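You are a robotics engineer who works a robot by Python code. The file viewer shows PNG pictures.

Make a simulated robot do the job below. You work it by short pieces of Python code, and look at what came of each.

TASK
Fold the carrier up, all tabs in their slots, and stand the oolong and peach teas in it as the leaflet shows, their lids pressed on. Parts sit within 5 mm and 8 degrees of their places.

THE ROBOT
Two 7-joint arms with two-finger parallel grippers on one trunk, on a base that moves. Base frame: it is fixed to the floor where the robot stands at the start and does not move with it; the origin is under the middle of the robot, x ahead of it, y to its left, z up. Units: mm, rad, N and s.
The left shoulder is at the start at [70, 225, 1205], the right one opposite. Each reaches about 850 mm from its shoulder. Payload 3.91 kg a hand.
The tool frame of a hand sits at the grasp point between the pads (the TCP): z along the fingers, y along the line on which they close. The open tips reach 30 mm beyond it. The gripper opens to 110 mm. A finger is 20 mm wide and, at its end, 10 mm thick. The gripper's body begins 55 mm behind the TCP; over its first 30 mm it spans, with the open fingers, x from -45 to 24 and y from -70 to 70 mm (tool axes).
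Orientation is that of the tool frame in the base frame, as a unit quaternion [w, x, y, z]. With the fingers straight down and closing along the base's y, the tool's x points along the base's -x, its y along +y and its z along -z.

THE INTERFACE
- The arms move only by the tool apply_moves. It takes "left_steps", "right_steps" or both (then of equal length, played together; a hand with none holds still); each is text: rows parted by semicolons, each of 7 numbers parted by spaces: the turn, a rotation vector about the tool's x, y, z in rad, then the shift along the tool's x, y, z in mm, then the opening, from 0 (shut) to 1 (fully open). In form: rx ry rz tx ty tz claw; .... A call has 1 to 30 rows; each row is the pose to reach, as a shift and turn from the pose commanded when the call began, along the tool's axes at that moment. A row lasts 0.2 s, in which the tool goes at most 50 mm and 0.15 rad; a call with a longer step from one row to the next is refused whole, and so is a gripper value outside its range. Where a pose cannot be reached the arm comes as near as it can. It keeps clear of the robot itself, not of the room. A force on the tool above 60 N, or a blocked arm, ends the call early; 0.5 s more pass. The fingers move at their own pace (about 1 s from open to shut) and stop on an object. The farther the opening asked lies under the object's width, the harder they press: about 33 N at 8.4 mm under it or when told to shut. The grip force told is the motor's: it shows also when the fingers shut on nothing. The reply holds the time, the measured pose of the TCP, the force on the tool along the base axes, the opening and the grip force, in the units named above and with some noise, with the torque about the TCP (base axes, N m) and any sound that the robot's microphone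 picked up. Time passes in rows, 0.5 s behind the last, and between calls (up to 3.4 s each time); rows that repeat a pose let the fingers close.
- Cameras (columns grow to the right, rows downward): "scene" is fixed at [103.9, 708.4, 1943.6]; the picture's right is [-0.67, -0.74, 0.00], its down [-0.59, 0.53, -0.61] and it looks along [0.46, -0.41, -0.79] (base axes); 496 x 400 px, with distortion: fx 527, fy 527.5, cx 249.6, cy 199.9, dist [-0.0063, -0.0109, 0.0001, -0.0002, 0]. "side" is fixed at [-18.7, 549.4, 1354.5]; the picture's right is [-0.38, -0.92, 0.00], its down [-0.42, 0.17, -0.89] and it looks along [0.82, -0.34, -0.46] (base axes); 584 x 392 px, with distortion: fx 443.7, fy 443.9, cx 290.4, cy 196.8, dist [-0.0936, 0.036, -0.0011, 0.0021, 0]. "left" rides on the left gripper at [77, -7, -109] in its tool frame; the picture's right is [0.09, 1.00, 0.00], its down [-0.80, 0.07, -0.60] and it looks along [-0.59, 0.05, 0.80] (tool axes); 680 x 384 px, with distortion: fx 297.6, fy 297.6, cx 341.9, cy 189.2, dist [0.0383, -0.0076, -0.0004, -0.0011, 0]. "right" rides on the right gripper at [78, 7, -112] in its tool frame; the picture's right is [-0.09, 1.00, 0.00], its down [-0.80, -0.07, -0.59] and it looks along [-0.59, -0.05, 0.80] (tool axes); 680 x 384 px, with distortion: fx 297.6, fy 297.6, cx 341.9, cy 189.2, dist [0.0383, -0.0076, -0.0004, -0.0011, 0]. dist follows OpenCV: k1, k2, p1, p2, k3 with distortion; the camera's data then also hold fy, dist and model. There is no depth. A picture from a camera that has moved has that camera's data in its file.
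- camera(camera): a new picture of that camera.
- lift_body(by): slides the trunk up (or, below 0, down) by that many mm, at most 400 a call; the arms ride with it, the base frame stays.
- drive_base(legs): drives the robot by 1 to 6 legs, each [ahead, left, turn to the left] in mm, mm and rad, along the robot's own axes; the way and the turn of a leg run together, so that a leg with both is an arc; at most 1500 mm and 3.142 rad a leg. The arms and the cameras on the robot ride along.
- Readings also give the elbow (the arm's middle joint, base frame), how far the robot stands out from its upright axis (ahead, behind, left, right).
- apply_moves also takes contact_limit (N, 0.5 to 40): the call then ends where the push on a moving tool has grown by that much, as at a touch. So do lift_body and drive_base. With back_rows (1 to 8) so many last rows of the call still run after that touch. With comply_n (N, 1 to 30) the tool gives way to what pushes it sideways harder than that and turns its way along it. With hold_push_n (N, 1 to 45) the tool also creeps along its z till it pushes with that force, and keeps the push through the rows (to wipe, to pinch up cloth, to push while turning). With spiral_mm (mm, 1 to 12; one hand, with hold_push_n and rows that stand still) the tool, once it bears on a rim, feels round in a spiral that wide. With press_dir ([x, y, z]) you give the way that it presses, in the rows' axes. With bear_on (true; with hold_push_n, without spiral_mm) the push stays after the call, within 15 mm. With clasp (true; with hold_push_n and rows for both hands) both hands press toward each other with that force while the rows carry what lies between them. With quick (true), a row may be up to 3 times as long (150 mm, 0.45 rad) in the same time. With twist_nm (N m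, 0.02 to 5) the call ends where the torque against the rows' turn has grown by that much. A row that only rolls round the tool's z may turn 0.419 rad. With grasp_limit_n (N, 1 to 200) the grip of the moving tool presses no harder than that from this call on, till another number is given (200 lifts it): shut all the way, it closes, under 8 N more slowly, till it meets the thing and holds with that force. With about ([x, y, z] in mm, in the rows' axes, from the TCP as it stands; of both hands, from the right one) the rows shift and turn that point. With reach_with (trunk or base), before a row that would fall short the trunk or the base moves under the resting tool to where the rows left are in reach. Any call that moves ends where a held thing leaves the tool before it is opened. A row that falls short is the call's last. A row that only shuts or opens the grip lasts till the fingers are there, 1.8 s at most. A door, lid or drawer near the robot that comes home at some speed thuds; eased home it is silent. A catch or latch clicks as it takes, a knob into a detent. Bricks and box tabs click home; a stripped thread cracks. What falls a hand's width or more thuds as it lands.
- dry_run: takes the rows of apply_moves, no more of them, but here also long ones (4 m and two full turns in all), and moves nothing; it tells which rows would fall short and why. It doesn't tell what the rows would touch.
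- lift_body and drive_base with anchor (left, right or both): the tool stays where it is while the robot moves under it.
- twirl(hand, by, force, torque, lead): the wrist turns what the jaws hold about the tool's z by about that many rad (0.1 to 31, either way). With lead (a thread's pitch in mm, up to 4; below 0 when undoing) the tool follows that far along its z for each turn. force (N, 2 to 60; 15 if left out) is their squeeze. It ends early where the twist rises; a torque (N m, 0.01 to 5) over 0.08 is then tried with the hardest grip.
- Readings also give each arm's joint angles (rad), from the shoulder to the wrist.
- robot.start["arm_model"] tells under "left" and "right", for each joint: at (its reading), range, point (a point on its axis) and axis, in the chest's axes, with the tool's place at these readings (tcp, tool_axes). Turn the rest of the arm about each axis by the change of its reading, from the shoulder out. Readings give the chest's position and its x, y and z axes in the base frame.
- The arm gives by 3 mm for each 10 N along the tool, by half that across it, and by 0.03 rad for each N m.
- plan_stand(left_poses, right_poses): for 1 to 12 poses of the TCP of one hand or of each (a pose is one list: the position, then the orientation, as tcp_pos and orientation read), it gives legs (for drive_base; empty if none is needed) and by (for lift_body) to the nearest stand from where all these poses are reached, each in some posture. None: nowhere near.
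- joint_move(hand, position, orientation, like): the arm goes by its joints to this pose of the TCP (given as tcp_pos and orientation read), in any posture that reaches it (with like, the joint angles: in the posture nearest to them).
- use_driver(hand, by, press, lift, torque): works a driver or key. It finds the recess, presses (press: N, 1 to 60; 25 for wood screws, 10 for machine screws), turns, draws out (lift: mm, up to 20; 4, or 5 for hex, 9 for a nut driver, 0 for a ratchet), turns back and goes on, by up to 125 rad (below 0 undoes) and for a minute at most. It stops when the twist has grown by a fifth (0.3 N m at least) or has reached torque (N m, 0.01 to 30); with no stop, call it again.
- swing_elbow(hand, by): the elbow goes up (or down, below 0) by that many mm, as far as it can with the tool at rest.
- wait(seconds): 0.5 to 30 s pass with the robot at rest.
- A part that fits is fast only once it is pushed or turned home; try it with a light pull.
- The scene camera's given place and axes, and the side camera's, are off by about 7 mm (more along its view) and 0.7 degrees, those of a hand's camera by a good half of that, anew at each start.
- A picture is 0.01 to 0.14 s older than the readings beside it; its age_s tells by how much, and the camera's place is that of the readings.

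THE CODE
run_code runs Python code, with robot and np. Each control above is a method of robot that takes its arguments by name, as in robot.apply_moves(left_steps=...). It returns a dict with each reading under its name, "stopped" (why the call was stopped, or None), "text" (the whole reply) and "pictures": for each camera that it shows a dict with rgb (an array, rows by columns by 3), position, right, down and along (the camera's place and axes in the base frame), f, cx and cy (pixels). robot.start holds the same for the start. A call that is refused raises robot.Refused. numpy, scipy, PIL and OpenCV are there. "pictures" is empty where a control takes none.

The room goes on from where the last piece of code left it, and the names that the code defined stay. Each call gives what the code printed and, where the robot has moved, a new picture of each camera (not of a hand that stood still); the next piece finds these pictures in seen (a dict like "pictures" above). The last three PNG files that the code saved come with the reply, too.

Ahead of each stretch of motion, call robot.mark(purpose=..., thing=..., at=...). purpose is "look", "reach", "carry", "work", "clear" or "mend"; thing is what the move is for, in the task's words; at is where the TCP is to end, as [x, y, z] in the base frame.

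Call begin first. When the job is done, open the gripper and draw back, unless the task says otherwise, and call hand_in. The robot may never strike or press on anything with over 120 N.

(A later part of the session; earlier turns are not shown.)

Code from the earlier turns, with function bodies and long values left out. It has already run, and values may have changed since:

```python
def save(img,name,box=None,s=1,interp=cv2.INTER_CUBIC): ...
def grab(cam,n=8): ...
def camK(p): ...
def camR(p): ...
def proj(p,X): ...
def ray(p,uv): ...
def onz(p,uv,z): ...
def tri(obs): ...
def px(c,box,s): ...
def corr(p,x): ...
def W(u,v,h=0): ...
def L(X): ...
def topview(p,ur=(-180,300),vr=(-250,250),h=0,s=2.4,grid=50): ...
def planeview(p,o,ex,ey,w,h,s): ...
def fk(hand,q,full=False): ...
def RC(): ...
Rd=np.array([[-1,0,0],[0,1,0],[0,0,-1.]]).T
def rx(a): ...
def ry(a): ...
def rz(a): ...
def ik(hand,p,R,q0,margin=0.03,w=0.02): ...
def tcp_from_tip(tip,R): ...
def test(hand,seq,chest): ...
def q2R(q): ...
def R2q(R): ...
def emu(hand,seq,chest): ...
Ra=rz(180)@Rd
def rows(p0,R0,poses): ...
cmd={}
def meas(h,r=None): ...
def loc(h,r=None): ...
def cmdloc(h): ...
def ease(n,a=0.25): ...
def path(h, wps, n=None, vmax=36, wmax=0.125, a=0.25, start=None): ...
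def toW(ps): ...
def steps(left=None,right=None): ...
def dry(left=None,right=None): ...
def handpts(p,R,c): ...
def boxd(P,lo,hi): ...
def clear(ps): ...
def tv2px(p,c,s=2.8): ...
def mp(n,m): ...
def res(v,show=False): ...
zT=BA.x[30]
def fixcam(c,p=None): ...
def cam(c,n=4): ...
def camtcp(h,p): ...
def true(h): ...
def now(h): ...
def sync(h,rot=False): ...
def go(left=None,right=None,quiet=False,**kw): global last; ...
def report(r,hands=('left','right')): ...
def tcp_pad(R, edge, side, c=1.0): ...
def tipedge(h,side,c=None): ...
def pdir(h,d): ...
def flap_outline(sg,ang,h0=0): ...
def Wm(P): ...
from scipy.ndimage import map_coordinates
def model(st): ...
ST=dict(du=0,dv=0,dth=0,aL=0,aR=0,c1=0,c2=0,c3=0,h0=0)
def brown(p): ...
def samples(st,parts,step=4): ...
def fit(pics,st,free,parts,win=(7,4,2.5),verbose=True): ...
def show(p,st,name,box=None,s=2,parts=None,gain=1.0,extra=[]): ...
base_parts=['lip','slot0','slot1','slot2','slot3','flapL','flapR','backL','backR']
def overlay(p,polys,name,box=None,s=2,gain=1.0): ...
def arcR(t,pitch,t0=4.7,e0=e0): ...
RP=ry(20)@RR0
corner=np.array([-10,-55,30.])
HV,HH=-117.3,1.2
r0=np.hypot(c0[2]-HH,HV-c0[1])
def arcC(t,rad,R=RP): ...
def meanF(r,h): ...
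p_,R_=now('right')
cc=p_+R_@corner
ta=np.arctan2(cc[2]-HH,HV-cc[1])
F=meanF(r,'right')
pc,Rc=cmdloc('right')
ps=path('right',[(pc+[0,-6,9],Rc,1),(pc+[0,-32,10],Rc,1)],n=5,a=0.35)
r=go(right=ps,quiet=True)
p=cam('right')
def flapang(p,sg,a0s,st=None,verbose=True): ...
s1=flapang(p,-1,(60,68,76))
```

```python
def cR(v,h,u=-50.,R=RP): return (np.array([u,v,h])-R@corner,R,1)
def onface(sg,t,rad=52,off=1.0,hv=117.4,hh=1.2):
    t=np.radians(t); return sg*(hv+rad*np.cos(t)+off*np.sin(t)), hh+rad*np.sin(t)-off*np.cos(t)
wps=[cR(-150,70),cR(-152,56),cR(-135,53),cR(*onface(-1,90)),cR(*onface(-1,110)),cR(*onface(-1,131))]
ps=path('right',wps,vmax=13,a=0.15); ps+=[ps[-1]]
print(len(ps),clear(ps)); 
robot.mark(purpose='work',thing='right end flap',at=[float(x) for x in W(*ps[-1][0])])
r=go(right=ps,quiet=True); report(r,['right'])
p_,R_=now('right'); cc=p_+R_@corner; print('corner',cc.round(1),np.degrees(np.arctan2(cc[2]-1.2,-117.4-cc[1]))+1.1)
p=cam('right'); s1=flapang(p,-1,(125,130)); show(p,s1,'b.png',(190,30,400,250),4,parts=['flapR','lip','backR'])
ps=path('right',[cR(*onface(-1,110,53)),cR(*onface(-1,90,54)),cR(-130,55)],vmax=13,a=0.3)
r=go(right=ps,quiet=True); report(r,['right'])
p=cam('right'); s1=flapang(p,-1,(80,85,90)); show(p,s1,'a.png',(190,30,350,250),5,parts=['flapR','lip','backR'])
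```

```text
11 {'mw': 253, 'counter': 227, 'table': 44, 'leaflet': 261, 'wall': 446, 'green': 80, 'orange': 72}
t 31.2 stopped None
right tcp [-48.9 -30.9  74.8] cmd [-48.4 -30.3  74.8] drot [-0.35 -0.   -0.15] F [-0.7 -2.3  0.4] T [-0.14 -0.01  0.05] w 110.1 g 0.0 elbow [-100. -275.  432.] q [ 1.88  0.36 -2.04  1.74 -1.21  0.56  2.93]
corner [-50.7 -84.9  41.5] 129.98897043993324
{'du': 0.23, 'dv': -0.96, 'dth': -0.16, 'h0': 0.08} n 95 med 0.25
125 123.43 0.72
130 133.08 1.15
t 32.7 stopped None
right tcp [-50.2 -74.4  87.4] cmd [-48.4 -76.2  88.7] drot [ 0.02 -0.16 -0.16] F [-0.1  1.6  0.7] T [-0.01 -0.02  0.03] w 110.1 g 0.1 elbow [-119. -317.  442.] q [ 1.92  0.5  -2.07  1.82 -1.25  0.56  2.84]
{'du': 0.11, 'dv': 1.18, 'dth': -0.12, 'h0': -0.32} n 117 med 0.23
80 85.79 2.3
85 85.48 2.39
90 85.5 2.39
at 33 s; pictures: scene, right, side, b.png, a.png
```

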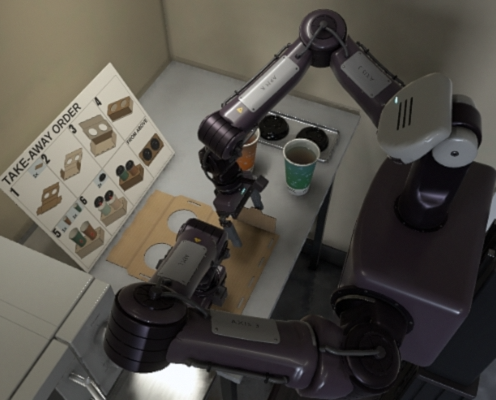

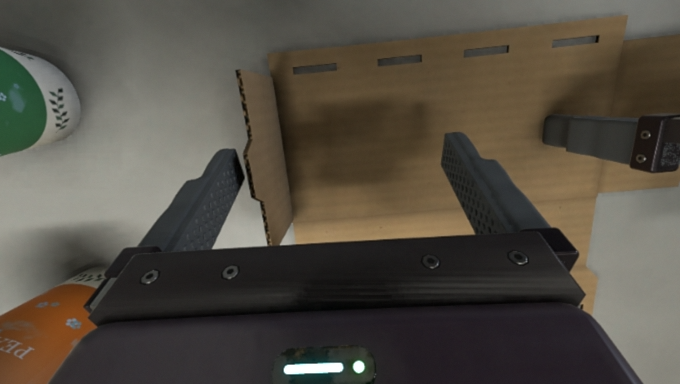

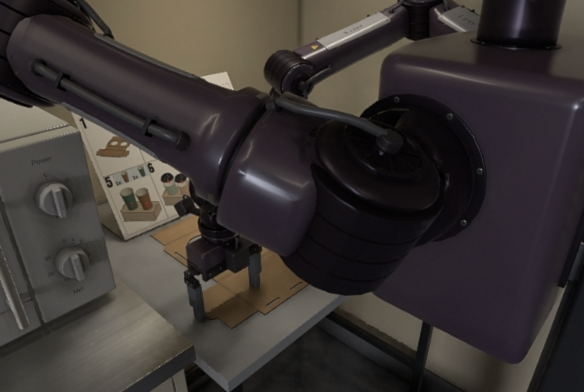

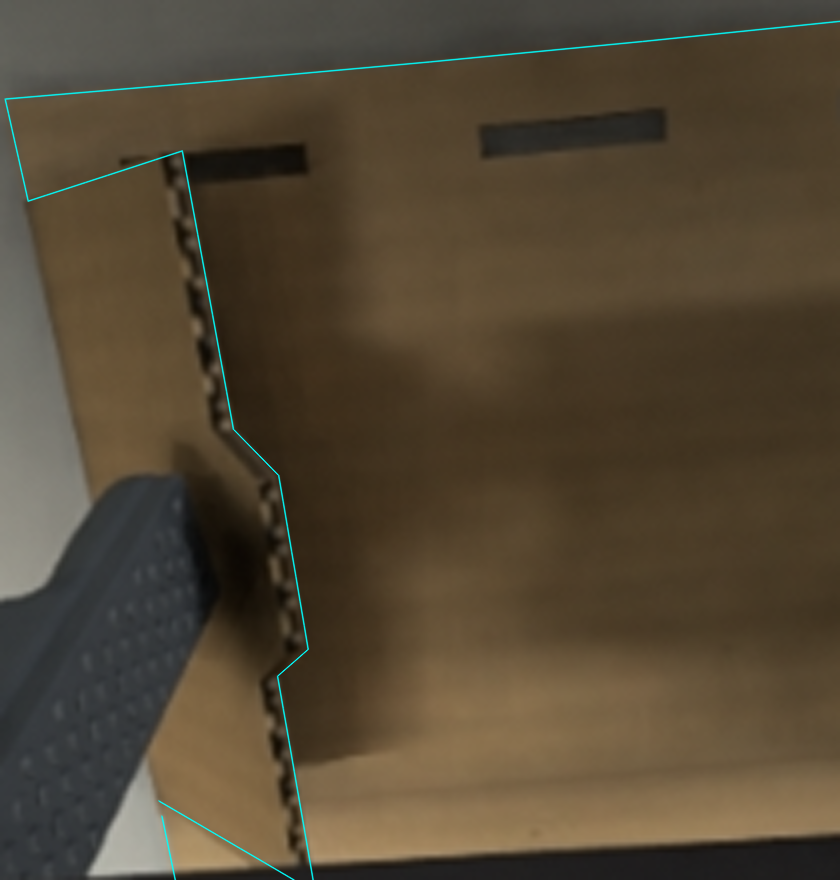

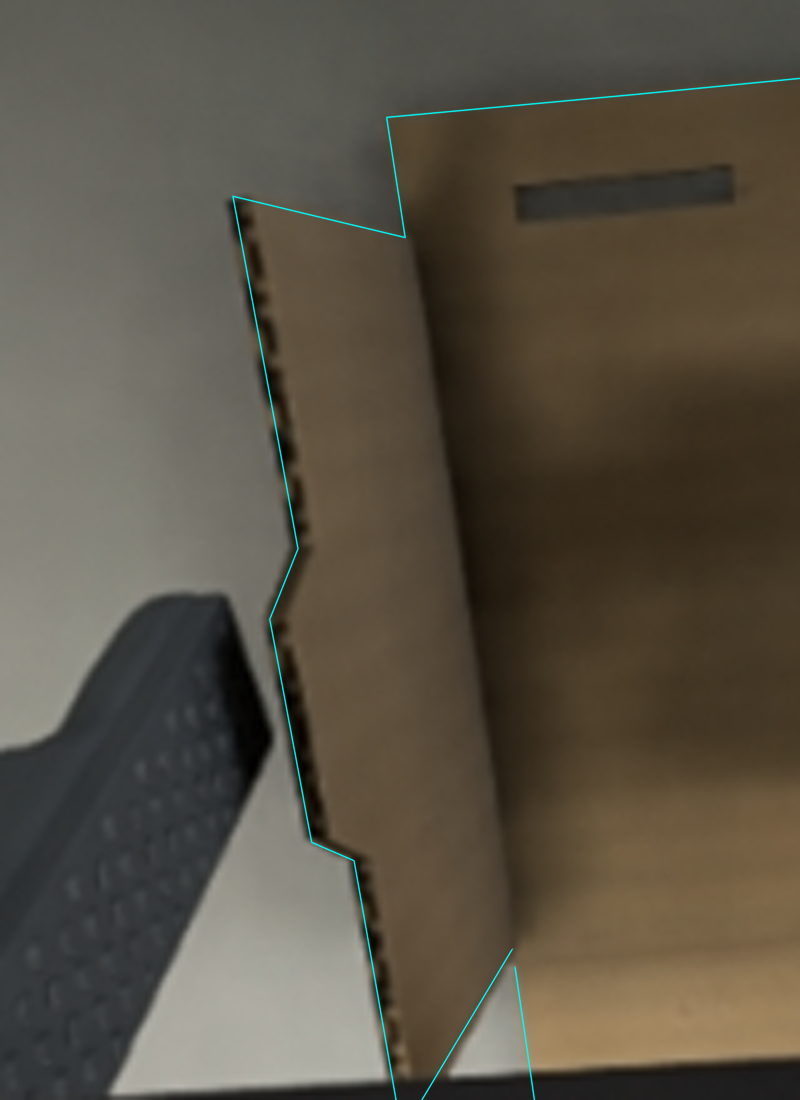

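```python
ps=path('right',[cR(*onface(-1,90,53)),cR(*onface(-1,112)),cR(*onface(-1,136))],vmax=15,a=0.25); ps+=[ps[-1]]
robot.mark(purpose='work',thing='right end flap',at=[float(x) for x in W(*ps[-1][0])])
r=go(right=ps,quiet=True); report(r,['right'])
p=cam('right'); s1=flapang(p,-1,(136,139)); show(p,s1,'b.png',(190,30,400,250),4,parts=['flapR','lip','backR'])
ps=path('right',[cR(*onface(-1,112,53)),cR(*onface(-1,90,54)),cR(-128,55)],vmax=15,a=0.3)
r=go(right=ps,quiet=True); report(r,['right'])
p=cam('right'); s1=flapang(p,-1,(85,90)); show(p,s1,'a.png',(190,30,350,250),5,parts=['flapR','lip','backR'])
```

```text
t 34.0 stopped None
right tcp [-48.8 -27.1  73.3] cmd [-48.4 -26.9  71.7] drot [-0.41 -0.07 -0.16] F [-1.  -2.1  1.7] T [-0.14  0.02 -0.06] w 110.1 g 0.0 elbow [ -98. -274.  431.] q [ 1.87  0.36 -2.04  1.74 -1.21  0.56  2.93]
{'du': 1.57, 'dv': -0.37, 'dth': -0.15, 'h0': 2.1} n 92 med 0.27
136 138.3 1.17
139 136.96 1.41
t 36.1 stopped None
right tcp [-48.2 -72.8  88.8] cmd [-48.4 -74.2  88.7] drot [ 0.02 -0.02 -0.21] F [-0.6  0.1  0.1] T [ 0.    0.03 -0.04] w 110.1 g 0.0 elbow [-117. -314.  442.] q [ 1.93  0.49 -2.08  1.81 -1.24  0.57  2.85]
{'du': 0.39, 'dv': 1.76, 'dth': -0.16, 'h0': 1.54} n 112 med 0.24
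85 91.01 2.03
90 90.62 2.18
at 36 s; pictures: scene, side, b.png, a.png
```

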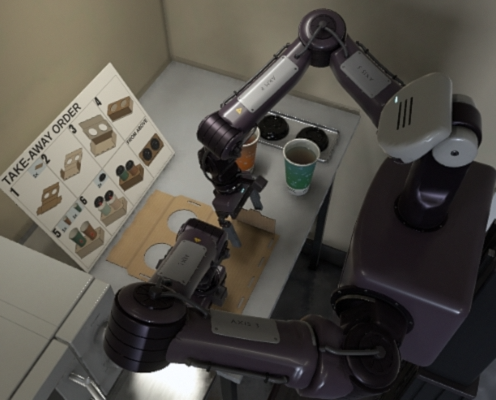

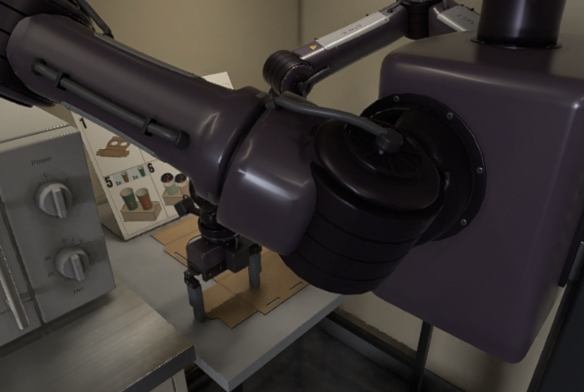

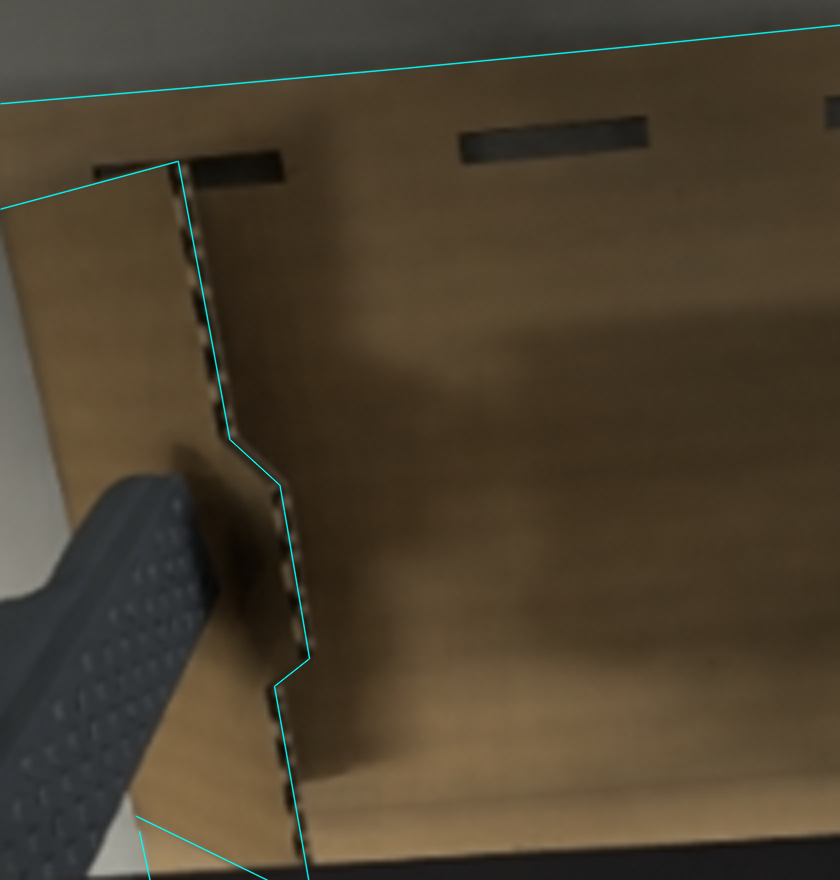

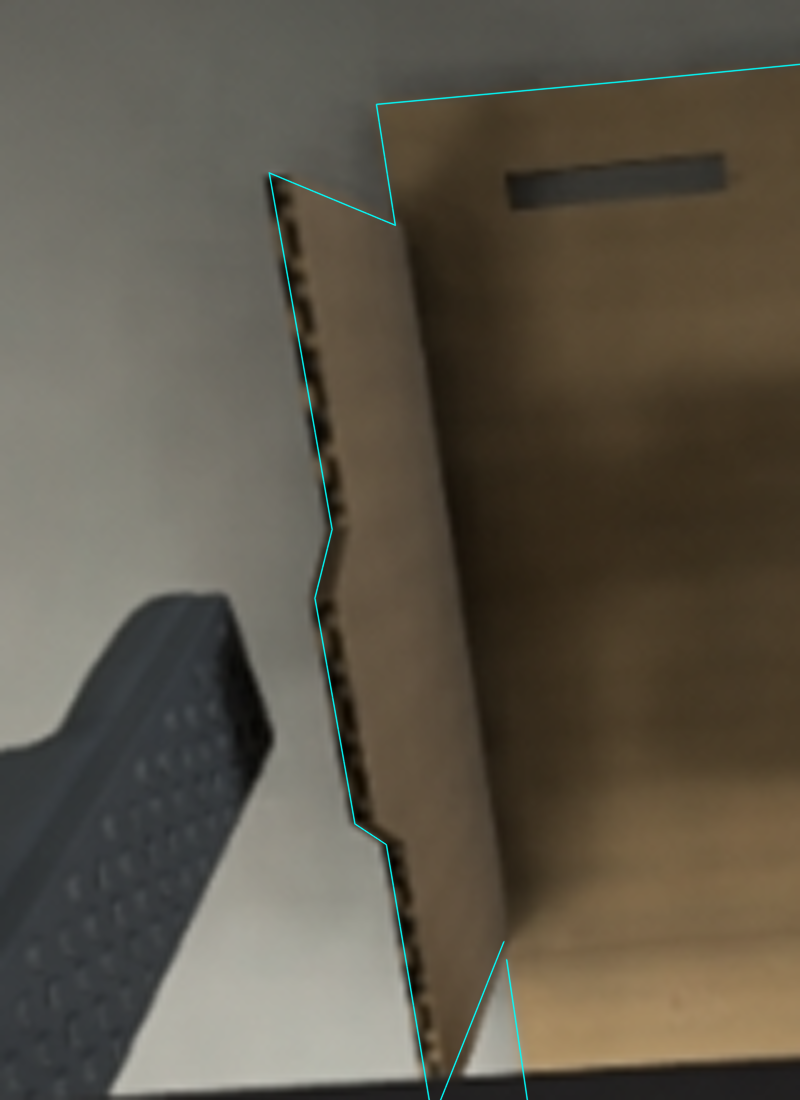

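```python
RR1=rx(-0.8)@Rd
pH=tcp_pad(RR1,(-56,-84,6),+1); print(pH)
ps=path('right',[(np.array([-52,-118,72]),ry(10)@Rd,1),(pH,RR1,1)],vmax=22,a=0.35); print(len(ps),clear(ps))
robot.mark(purpose='reach',thing='base of the carrier',at=[float(x) for x in W(*pH)])
r=go(right=ps,quiet=True)
robot.mark(purpose='work',thing='base of the carrier',at=[float(x) for x in W(*(pH-[0,0,3]))])
r=go(right=[(pH,RR1,1)]*4,hold_push_n=15,bear_on=True,quiet=True); report(r,['right'])
RL1=rx(-2.3)@Ra
pl0=tcp_pad(RL1,(-55.5,189.5,3.5),-1); print(pl0)
robot.mark(purpose='reach',thing='left end flap',at=[float(x) for x in W(*pl0)])
r=go(left=path('left',[(pl0,RL1,1)],n=3,a=0.3)+[(pl0,RL1,1)],quiet=True); report(r)
print('outer',tipedge('left',-1).round(1),'inner',tipedge('left',1).round(1))
p=cam('right'); s1=flapang(p,-1,(85,90)); show(p,s1,'a.png',(250,0,450,250),4,parts=['flapR','lip','backR'])
p=cam('left'); s2=fit([p],ST,['du','dv','dth','h0'],base_parts); save(p['rgb'],'b.png',(190,90,310,210),8)
```

```text
[ -56.         -138.57577341   36.76499564]
7 {'mw': 301, 'counter': 277, 'table': 9, 'leaflet': 259, 'wall': 409, 'green': 35, 'orange': 53}
t 38.9 stopped None
right tcp [ -55.1 -140.6   33.1] cmd [ -55.1 -140.6   33.1] drot [ 1.06 -0.26 -0.06] F [-1.2 -4.3 13.6] T [0.67 0.04 0.01] w 109.4 g 0.1 elbow [-154. -383.  416.] q [ 1.89  0.76 -2.16  2.1  -1.13  0.02  2.85]
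  > left_mean force: [-0.97, 3.3, 13.82]
  > right_mean force: [0.24, -2.68, 9.7]
[-55.5        135.74826204  35.68308044]
t 39.8 stopped None
left tcp [-54.9 136.3  30.8] cmd [-55.5 135.7  35.7] drot [ 0.43 -0.08  0.02] F [2.8 3.2 5.7] T [ 0.43 -0.03 -0.21] w 110.3 g 0.1 elbow [-120.  377.  450.] q [ 1.99  0.44 -2.26  2.05 -0.94  0.12 -0.06]
right tcp [ -54.4 -139.9   32.2] cmd [ -55.1 -140.6   33.1] drot [ 1.26 -0.14  0.08] F [-2.6 -5.2 14.6] T [0.74 0.13 0.06] w 109.2 g 0.0 elbow [-157. -384.  419.] q [ 1.9   0.76 -2.16  2.1  -1.13  0.02  2.85]
outer [-54.9 190.4  -1. ] inner [-54.9  80.2   2.6]
{'du': 2.06, 'dv': 0.4, 'dth': -0.09, 'h0': -1.03} n 33 med 0.39
85 83.25 1.02
90 90.87 0.69
{'du': 0.31, 'dv': -0.68, 'dth': 0.04, 'h0': -0.49} n 110 med 0.2
at 40 s; pictures: scene, right, side, a.png, b.png
```

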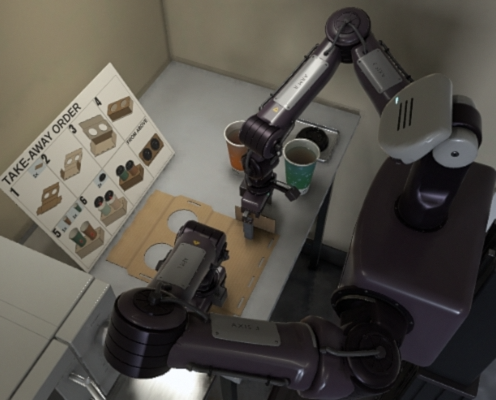

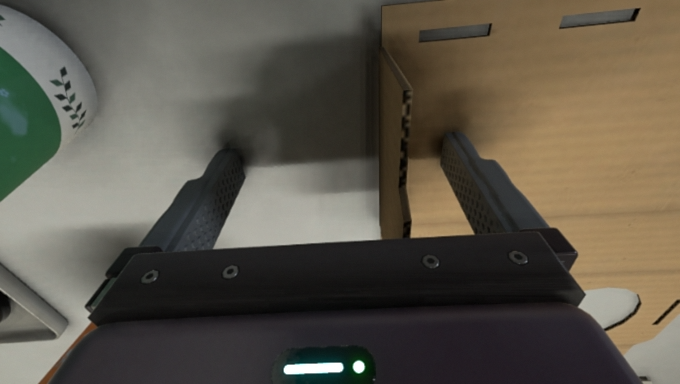

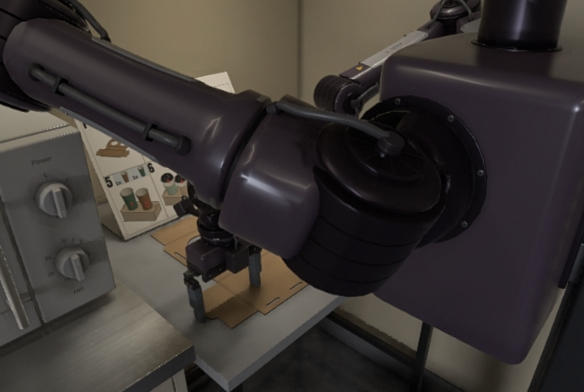

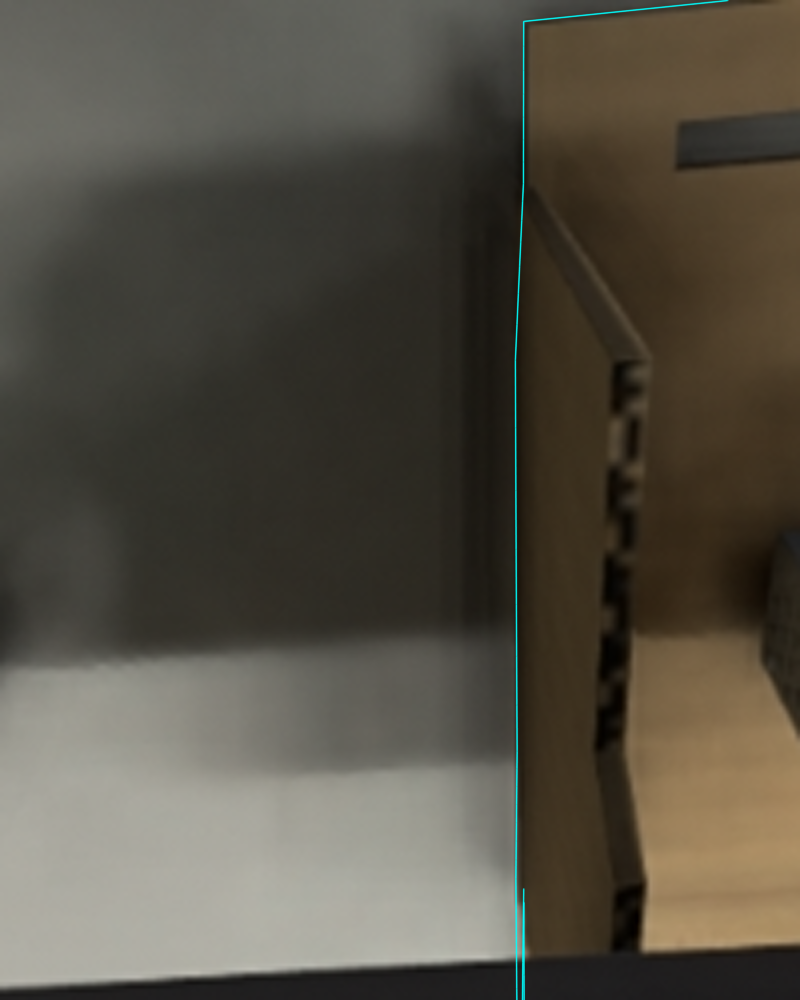

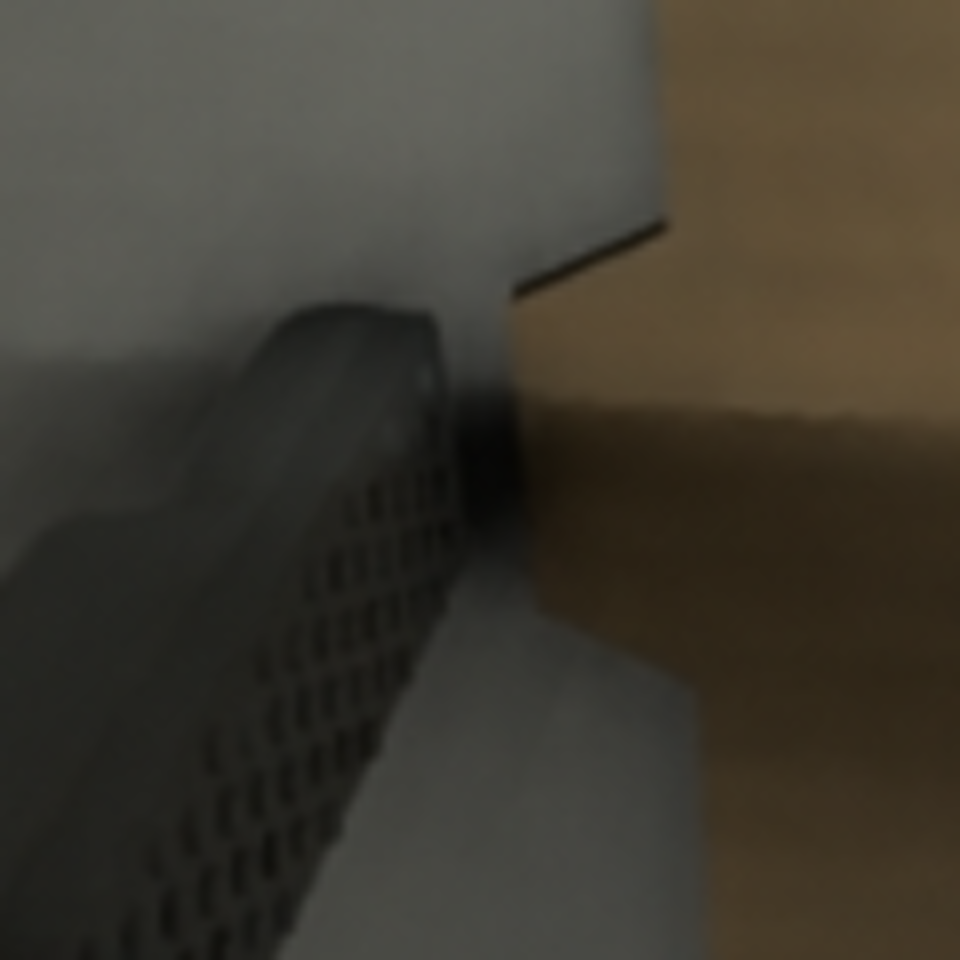

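```python
p=cam('right')
def atH(p,uv,h): return L(onz(p,uv,zT+h))[0]
print('flap top',[atH(p,px(c,(250,0),4),-1+56.8).round(1) for c in ((612,358),(649,358),(597,748),(628,748))],'lip edge',[atH(p,px(c,(250,0),4),-1).round(1) for c in ((526,25),(526,170))])
cmd['left']=(cmd['left'][0]+np.array([0,0,-6.3]),cmd['left'][1])
pc,Rc=cmdloc('left'); edgeL=np.array([0,-55,30.]); print('cmd edge',(pc+Rc@edgeL).round(1))
robot.mark(purpose='work',thing='left end flap',at=[float(x) for x in W(-55,110,75)])
r=go(left=[(pc+[0,-d,0],RL1,1) for d in (2.5,5.5,7.6,7.6)],quiet=True); report(r,['left'])
p=cam('left'); save(p['rgb'],'a.png',(190,90,310,210),8,); print('outer',tipedge('left',-1).round(1))
pc,Rc=cmdloc('left'); eL=pc+Rc@edgeL; print(eL)
HVL=117.3; HHL=0.8
def arcL(t,rad):
    t=np.radians(t); return (np.array([eL[0],HVL+rad*np.cos(t),HHL+rad*np.sin(t)])-RL1@edgeL,RL1,1)
tL0=np.degrees(np.arctan2(eL[2]-HHL,eL[1]-HVL)); rL0=np.hypot(eL[2]-HHL,eL[1]-HVL); print(tL0,rL0)
```

```text
flap top [array([-106.3, -116.8,   55.8]), array([-106.1, -114.1,   55.8]), array([ -71. , -116.6,   55.8]), array([ -70.8, -113.8,   55.8])] lip edge [array([-121.7, -116.8,   -1. ]), array([-108.3, -116.8,   -1. ])]
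cmd edge [-55.5 189.5  -2.8]
t 40.8 stopped None
left tcp [-57.6 133.5  31.3] cmd [-55.5 128.1  29.4] drot [0.86 0.06 0.17] F [0.5 7.4 5. ] T [ 0.29 -0.06 -0.07] w 110.3 g 0.4 elbow [-117.  371.  456.] q [ 1.98  0.42 -2.25  2.04 -0.94  0.12 -0.04]
outer [-5.780e+01  1.879e+02 -1.000e-01]
[-55.5 181.9  -2.8]
-3.1896544989710836 64.70023183884285
at 41 s; pictures: scene, left, side, a.png
```

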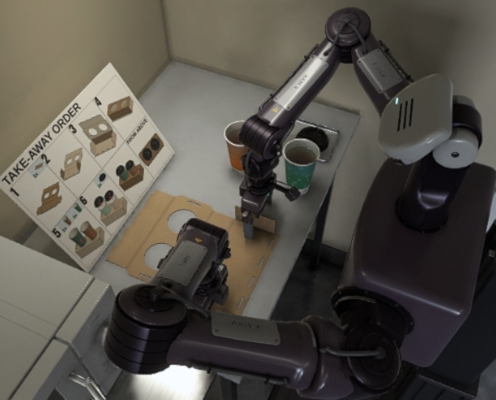

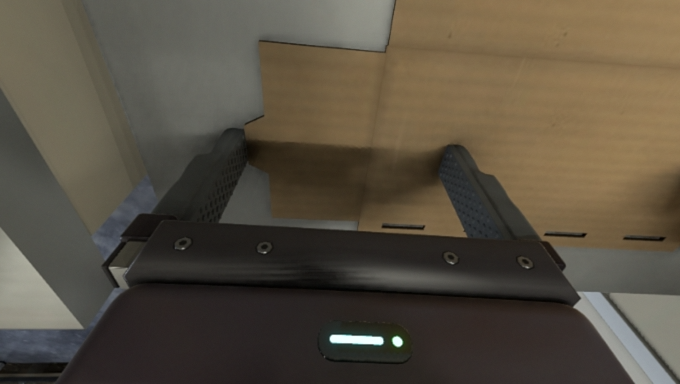

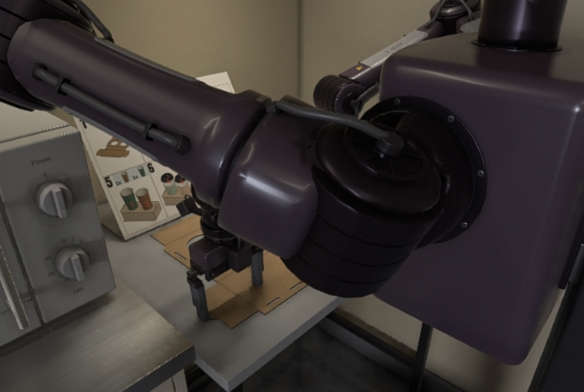

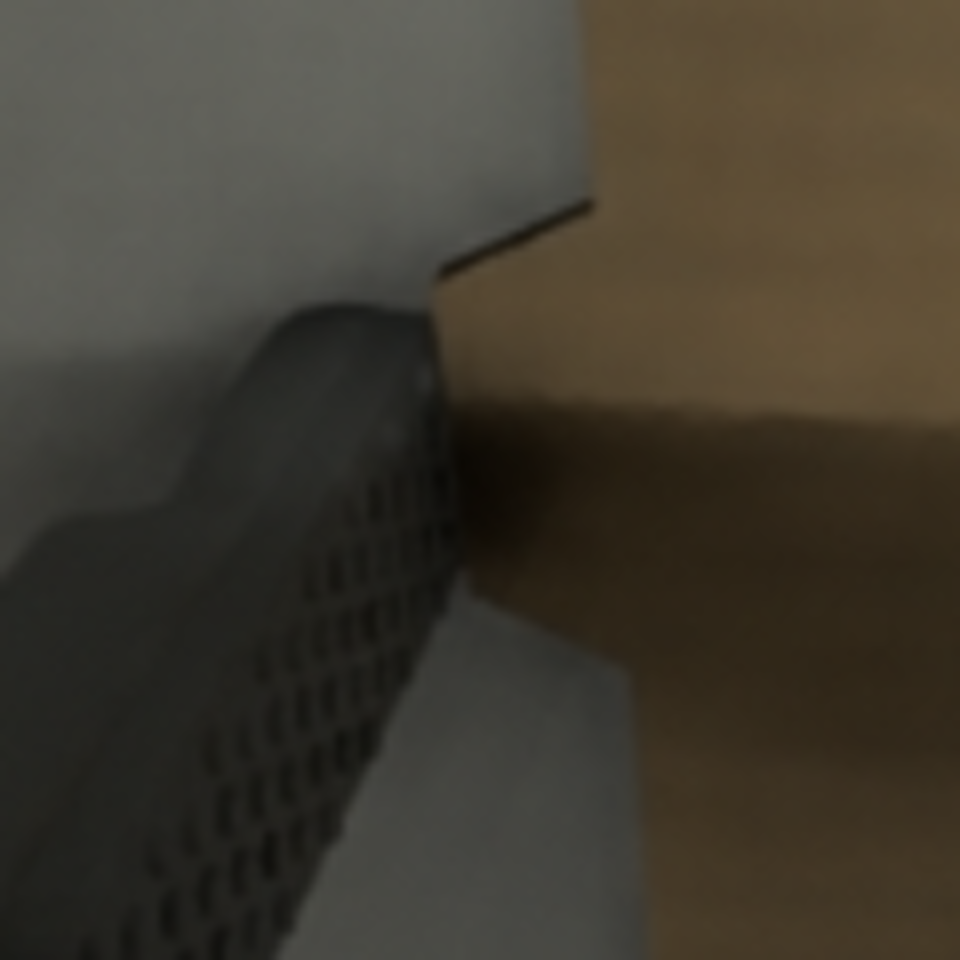

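```python
def radL(t): return np.interp(t,[-4,10,45,85,110,140],[64.5,64.0,64.0,65.0,65.3,65.0])
ps=[arcL(t,radL(t)) for t in tL0+(47-tL0)*ease(10,0.3)]
r=go(left=ps,quiet=True); report(r,['left'])
p=cam('left'); s2=flapang(p,1,(1,25,44)); show(p,s2,'a.png',(190,20,450,240),4,parts=['flapL','lip','backL'])
print('outer',tipedge('left',-1).round(1))
```

```text
t 43.7 stopped None
left tcp [-57.  108.9  82.6] cmd [-55.5 107.2  79.8] drot [-0.13  0.27  0.15] F [-0.4 -0.6 -0.1] T [-0.02  0.01 -0.02] w 110.3 g 0.2 elbow [-125.  366.  479.] q [ 2.06  0.42 -2.14  2.07 -1.01  0.23  0.02]
{'du': -0.52, 'dv': 0.46, 'dth': 0.09, 'h0': 2.02} n 78 med 0.29
1 14.61 2.05
25 14.61 2.05
44 14.63 2.05
outer [-57.3 162.7  50.3]
at 44 s; pictures: scene, left, side, a.png
```

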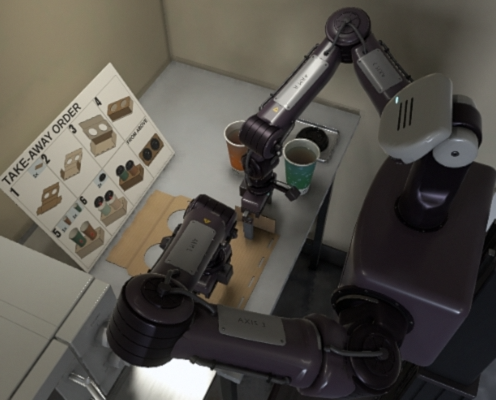

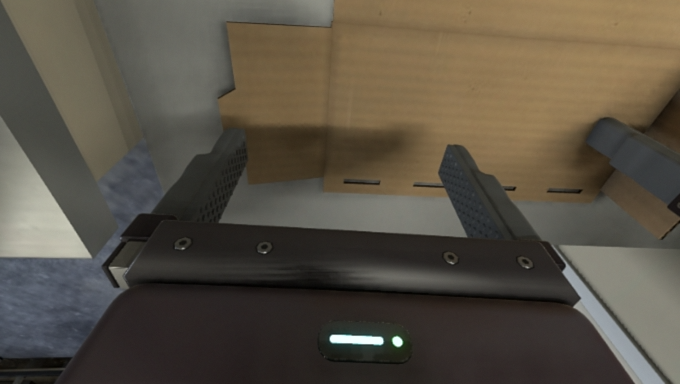

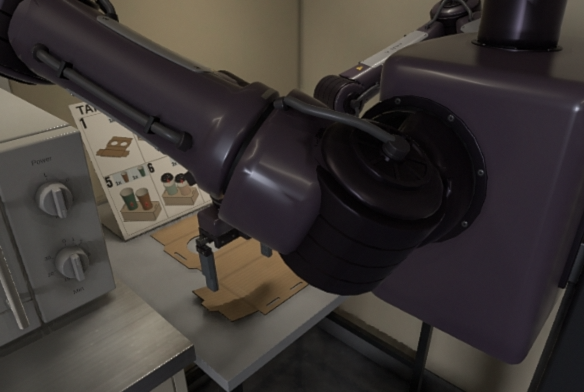

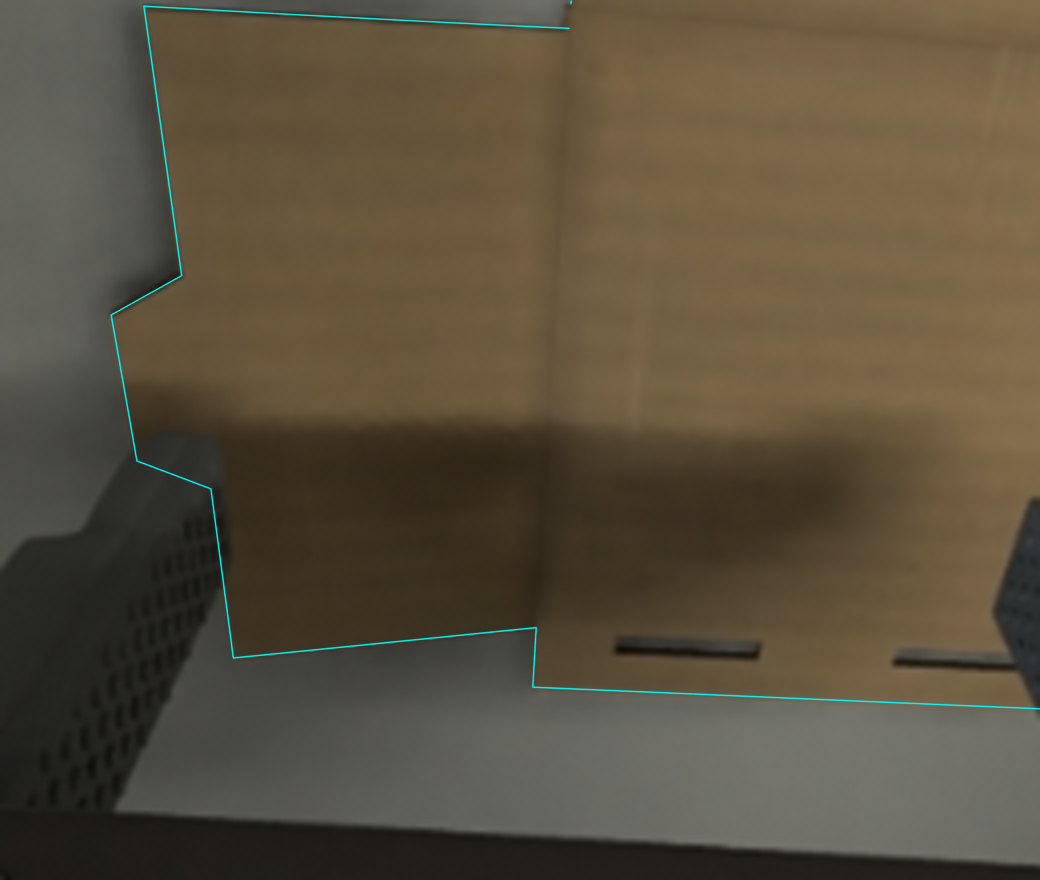

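```python
def vsync(h,s,keep=False):
    # actual pose relative to the blank: reading corrected by the blank's apparent shift
    p,R=now(h); p=p-np.array([s['du']-ST['du'],s['dv']-ST['dv'],s['h0']-ST['h0']])
    print('actual',p.round(1),'cmd',cmdloc(h)[0].round(1))
    if not keep: cmd[h]=(W(*p),cmd[h][1])
    return p
vsync('left',s2)
def eLp(v,h): return (np.array([-55.5,v,h])-RL1@edgeL,RL1,1)
def arc2(t):
    t=np.radians(t); return eLp(117.5+64.7*np.cos(t)+1.2*np.sin(t),1.0+64.7*np.sin(t)-11.5)
ps=path('left',[eLp(180,41),eLp(190,22),eLp(188,7),eLp(180.5,6)],vmax=14,a=0.3)
robot.mark(purpose='mend',thing='left end flap',at=[float(x) for x in W(*ps[-1][0])])
r=go(left=ps,quiet=True); report(r,['left'])
ps=path('left',[arc2(t) for t in (22,30,40,50,60,70,80,90)]+[eLp(*onface(1,t,53,1.25,117.5)) for t in (105,120,134.5)],vmax=11,a=0.2); ps+=[ps[-1]]; print(len(ps))
robot.mark(purpose='work',thing='left end flap',at=[float(x) for x in W(*ps[-1][0])])
r=go(left=ps,quiet=True); report(r)
p=cam('left'); s2=flapang(p,1,(130,135,138)); show(p,s2,'a.png',(150,20,450,240),4,parts=['flapL','lip','backL'])
```

```text
actual [-55.8 108.2  81. ] cmd [-55.5 107.2  79.8]
t 45.4 stopped None
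left tcp [-56.3 129.2  36.8] cmd [-55.5 126.7  38.2] drot [0.21 0.35 0.33] F [-1.   5.9  1.2] T [0.16 0.02 0.04] w 110.3 g 0.2 elbow [-121.  373.  458.] q [ 1.99  0.44 -2.23  2.05 -0.96  0.14 -0.04]
16
t 48.8 stopped None
left tcp [-54.6  26.4  72.5] cmd [-55.5  27.5  72.1] drot [0.17 0.25 0.14] F [-0.5  0.4  3.1] T [0.14 0.01 0.05] w 110.3 g 0.1 elbow [-101.  296.  466.] q [ 1.98  0.16 -2.06  1.89 -1.02  0.26  0.13]
right tcp [ -54.7 -139.3   32.4] cmd [ -55.1 -140.6   33.1] drot [ 1.32 -0.09  0.29] F [-1.7 -4.2 14.3] T [0.69 0.05 0.12] w 109.7 g 0.0 elbow [-155. -385.  416.] q [ 1.89  0.76 -2.16  2.1  -1.13  0.02  2.85]
{'du': 1.53, 'dv': -0.07, 'dth': -0.02, 'h0': 1.34} n 67 med 0.15
130 135.09 1.94
135 135.13 1.95
138 135.03 1.92
at 49 s; pictures: scene, left, side, a.png
```

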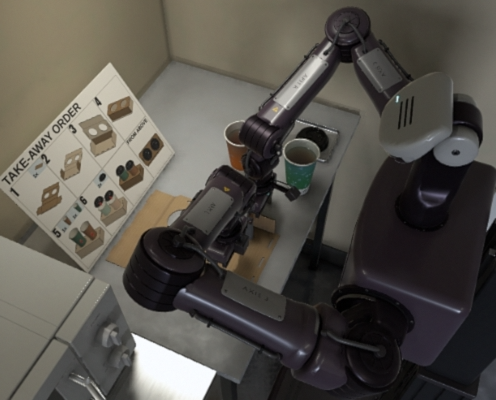

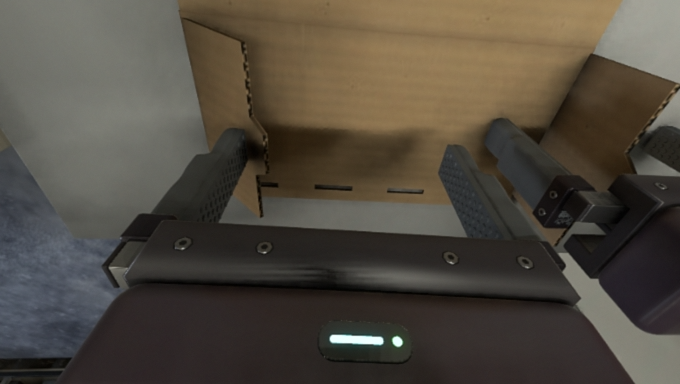

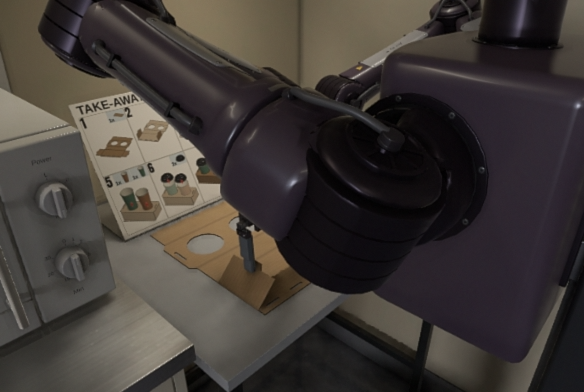

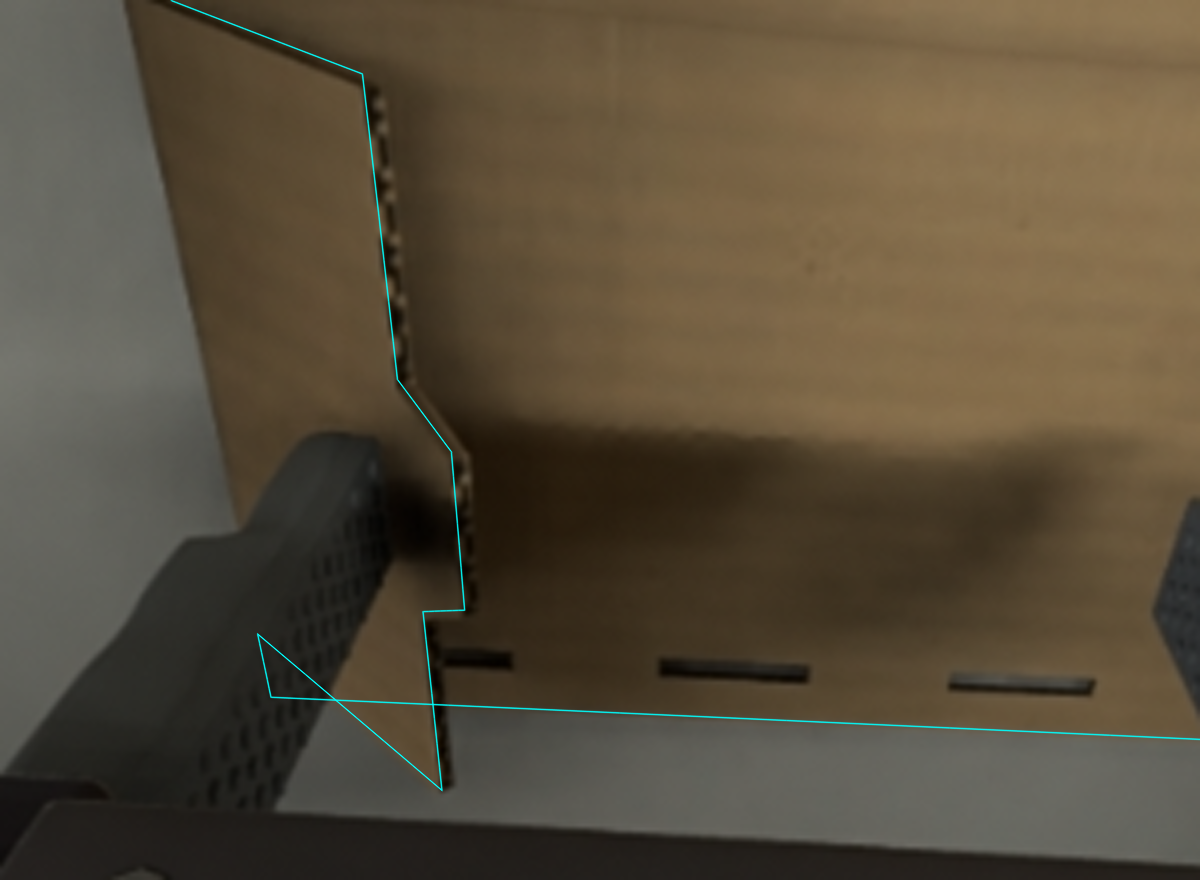

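```python
ps=path('left',[eLp(*onface(1,112,53,1.25,117.5)),eLp(*onface(1,90,54,1.25,117.5)),eLp(135,54)],vmax=15,a=0.3)
robot.mark(purpose='clear',thing='left end flap',at=[float(x) for x in W(*ps[-1][0])])
r=go(left=ps,quiet=True); report(r,['left'])
p=cam('left',6); s2=flapang(p,1,(85,90)); show(p,s2,'a.png',(200,20,360,240),5,parts=['lip','backL','flapL']); save(p['rgb'],'b.png',(200,20,360,240),5)
```

```text
t 50.6 stopped None
left tcp [-55.1  80.8  85.1] cmd [-55.5  81.2  86.2] drot [-0.11  0.17  0.09] F [ 0.7 -0.3 -0.5] T [-0.01  0.01  0.02] w 110.3 g 0.1 elbow [-118.  349.  478.] q [ 2.05  0.34 -2.1   2.02 -1.02  0.26  0.06]
{'du': 0.28, 'dv': -0.44, 'dth': 0.02, 'h0': -0.35} n 74 med 0.2
85 89.82 2.98
90 89.82 2.98
at 51 s; pictures: scene, left, side, a.png, b.png
```

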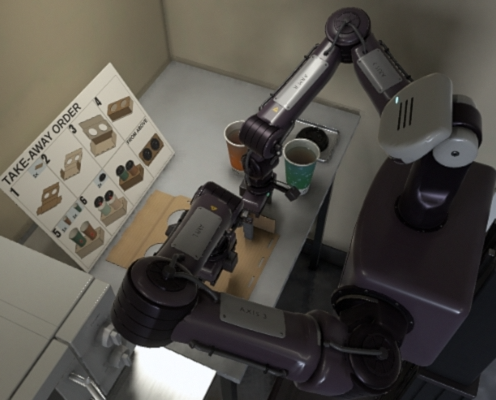

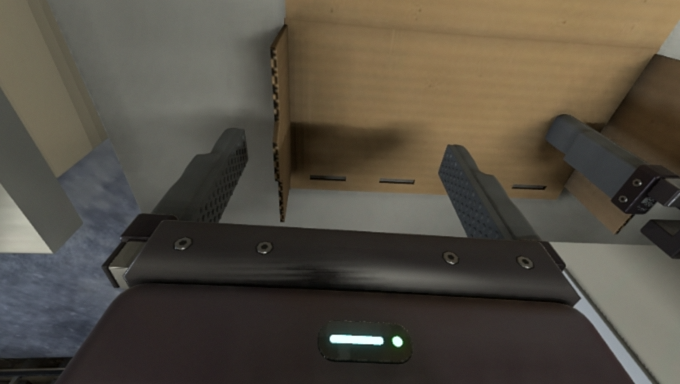

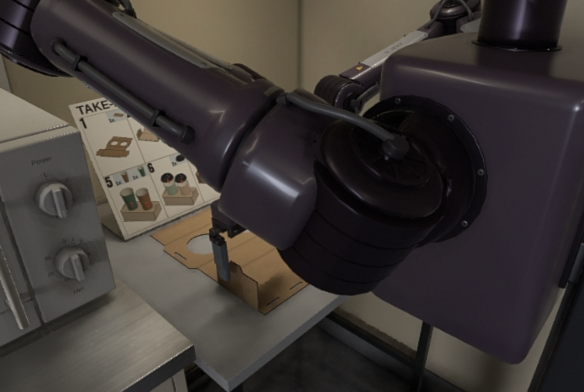

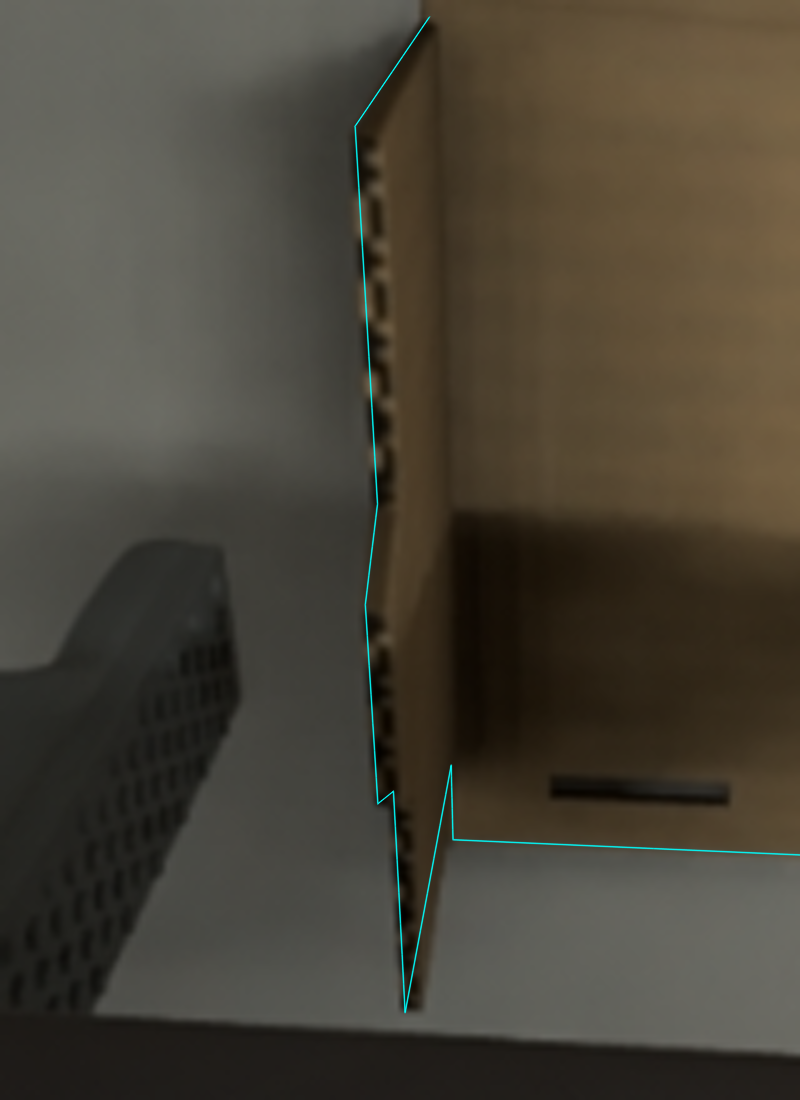

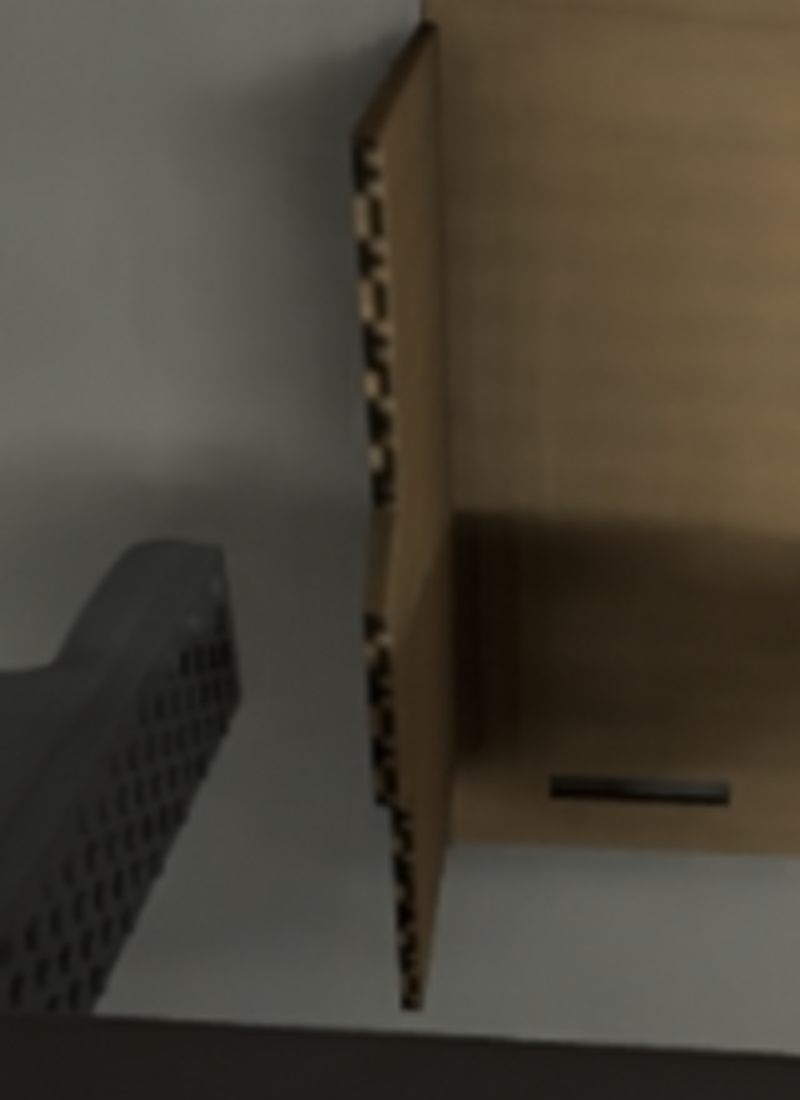

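```python
def toB(X,s): return (np.array(X)-[s['du'],s['dv'],s['h0']])@rz(s['dth'])
sb=fit([p],ST,['du','dv','dth','h0'],['lip','slot0','slot1','slot2','slot3','backL','backR'])
print('left tab',[toB(atH(p,px(c,(200,20),5),sb['h0']+67.3),sb).round(1) for c in ((379,625),(388,790))],'shoulder',[toB(atH(p,px(c,(200,20),5),sb['h0']+56.6),sb).round(1) for c in ((370,160),(386,480),(402,820),(412,1000))])
print('slot ends',[toB(atH(p,px(c,(200,20),5),sb['h0']),sb).round(1) for c in ((550,785),(730,793))],'back edge',toB(atH(p,px((420,10),(200,20),5),sb['h0']),sb).round(1))
q=cam('right',6)
sq=fit([q],ST,['du','dv','dth','h0'],['lip','slot0','slot1','slot2','slot3','holeR','holeL','topL','tslotL'])
show(q,sq,'a.png',(360,0,680,384),3,parts=['lip','slot0','slot1','slot2','slot3','holeR','holeL','topL','tslotL'])
save(q['rgb'],'b.png',(360,0,520,250),4)
print('right shoulder',[toB(atH(q,px(c,(250,0),4),sq['h0']+56.6),sq).round(1) for c in ((612,358),(649,358),(597,748),(628,748))],'tab',[toB(atH(q,px(c,(250,0),4),sq['h0']+67.3),sq).round(1) for c in ((611,890),(645,890))])
```

```text
{'du': 0.28, 'dv': -0.44, 'dth': 0.02, 'h0': -0.35} n 74 med 0.2
left tab [array([-46.7, 116.8,  67.3]), array([-66.9, 116.9,  67.3])] shoulder [array([ -6. , 116.9,  56.6]), array([-36. , 117. ,  56.6]), array([-78.7, 117.2,  56.6]), array([-107.8,  117. ,   56.6])]
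slot ends [array([-111.9,  101.7,    0. ]), array([-111.8,   72.1,    0. ])] back edge [ -2.5 118.7   0. ]
{'du': 1.2, 'dv': 0.85, 'dth': -0.01, 'h0': 0.19} n 74 med 0.5
right shoulder [array([-108. , -117.3,   56.6]), array([-107.8, -114.7,   56.6]), array([ -73. , -117. ,   56.6]), array([ -72.8, -114.3,   56.6])] tab [array([ -65.6, -117.3,   67.3]), array([ -65.4, -114.3,   67.3])]
at 51 s; pictures: a.png, b.png
```

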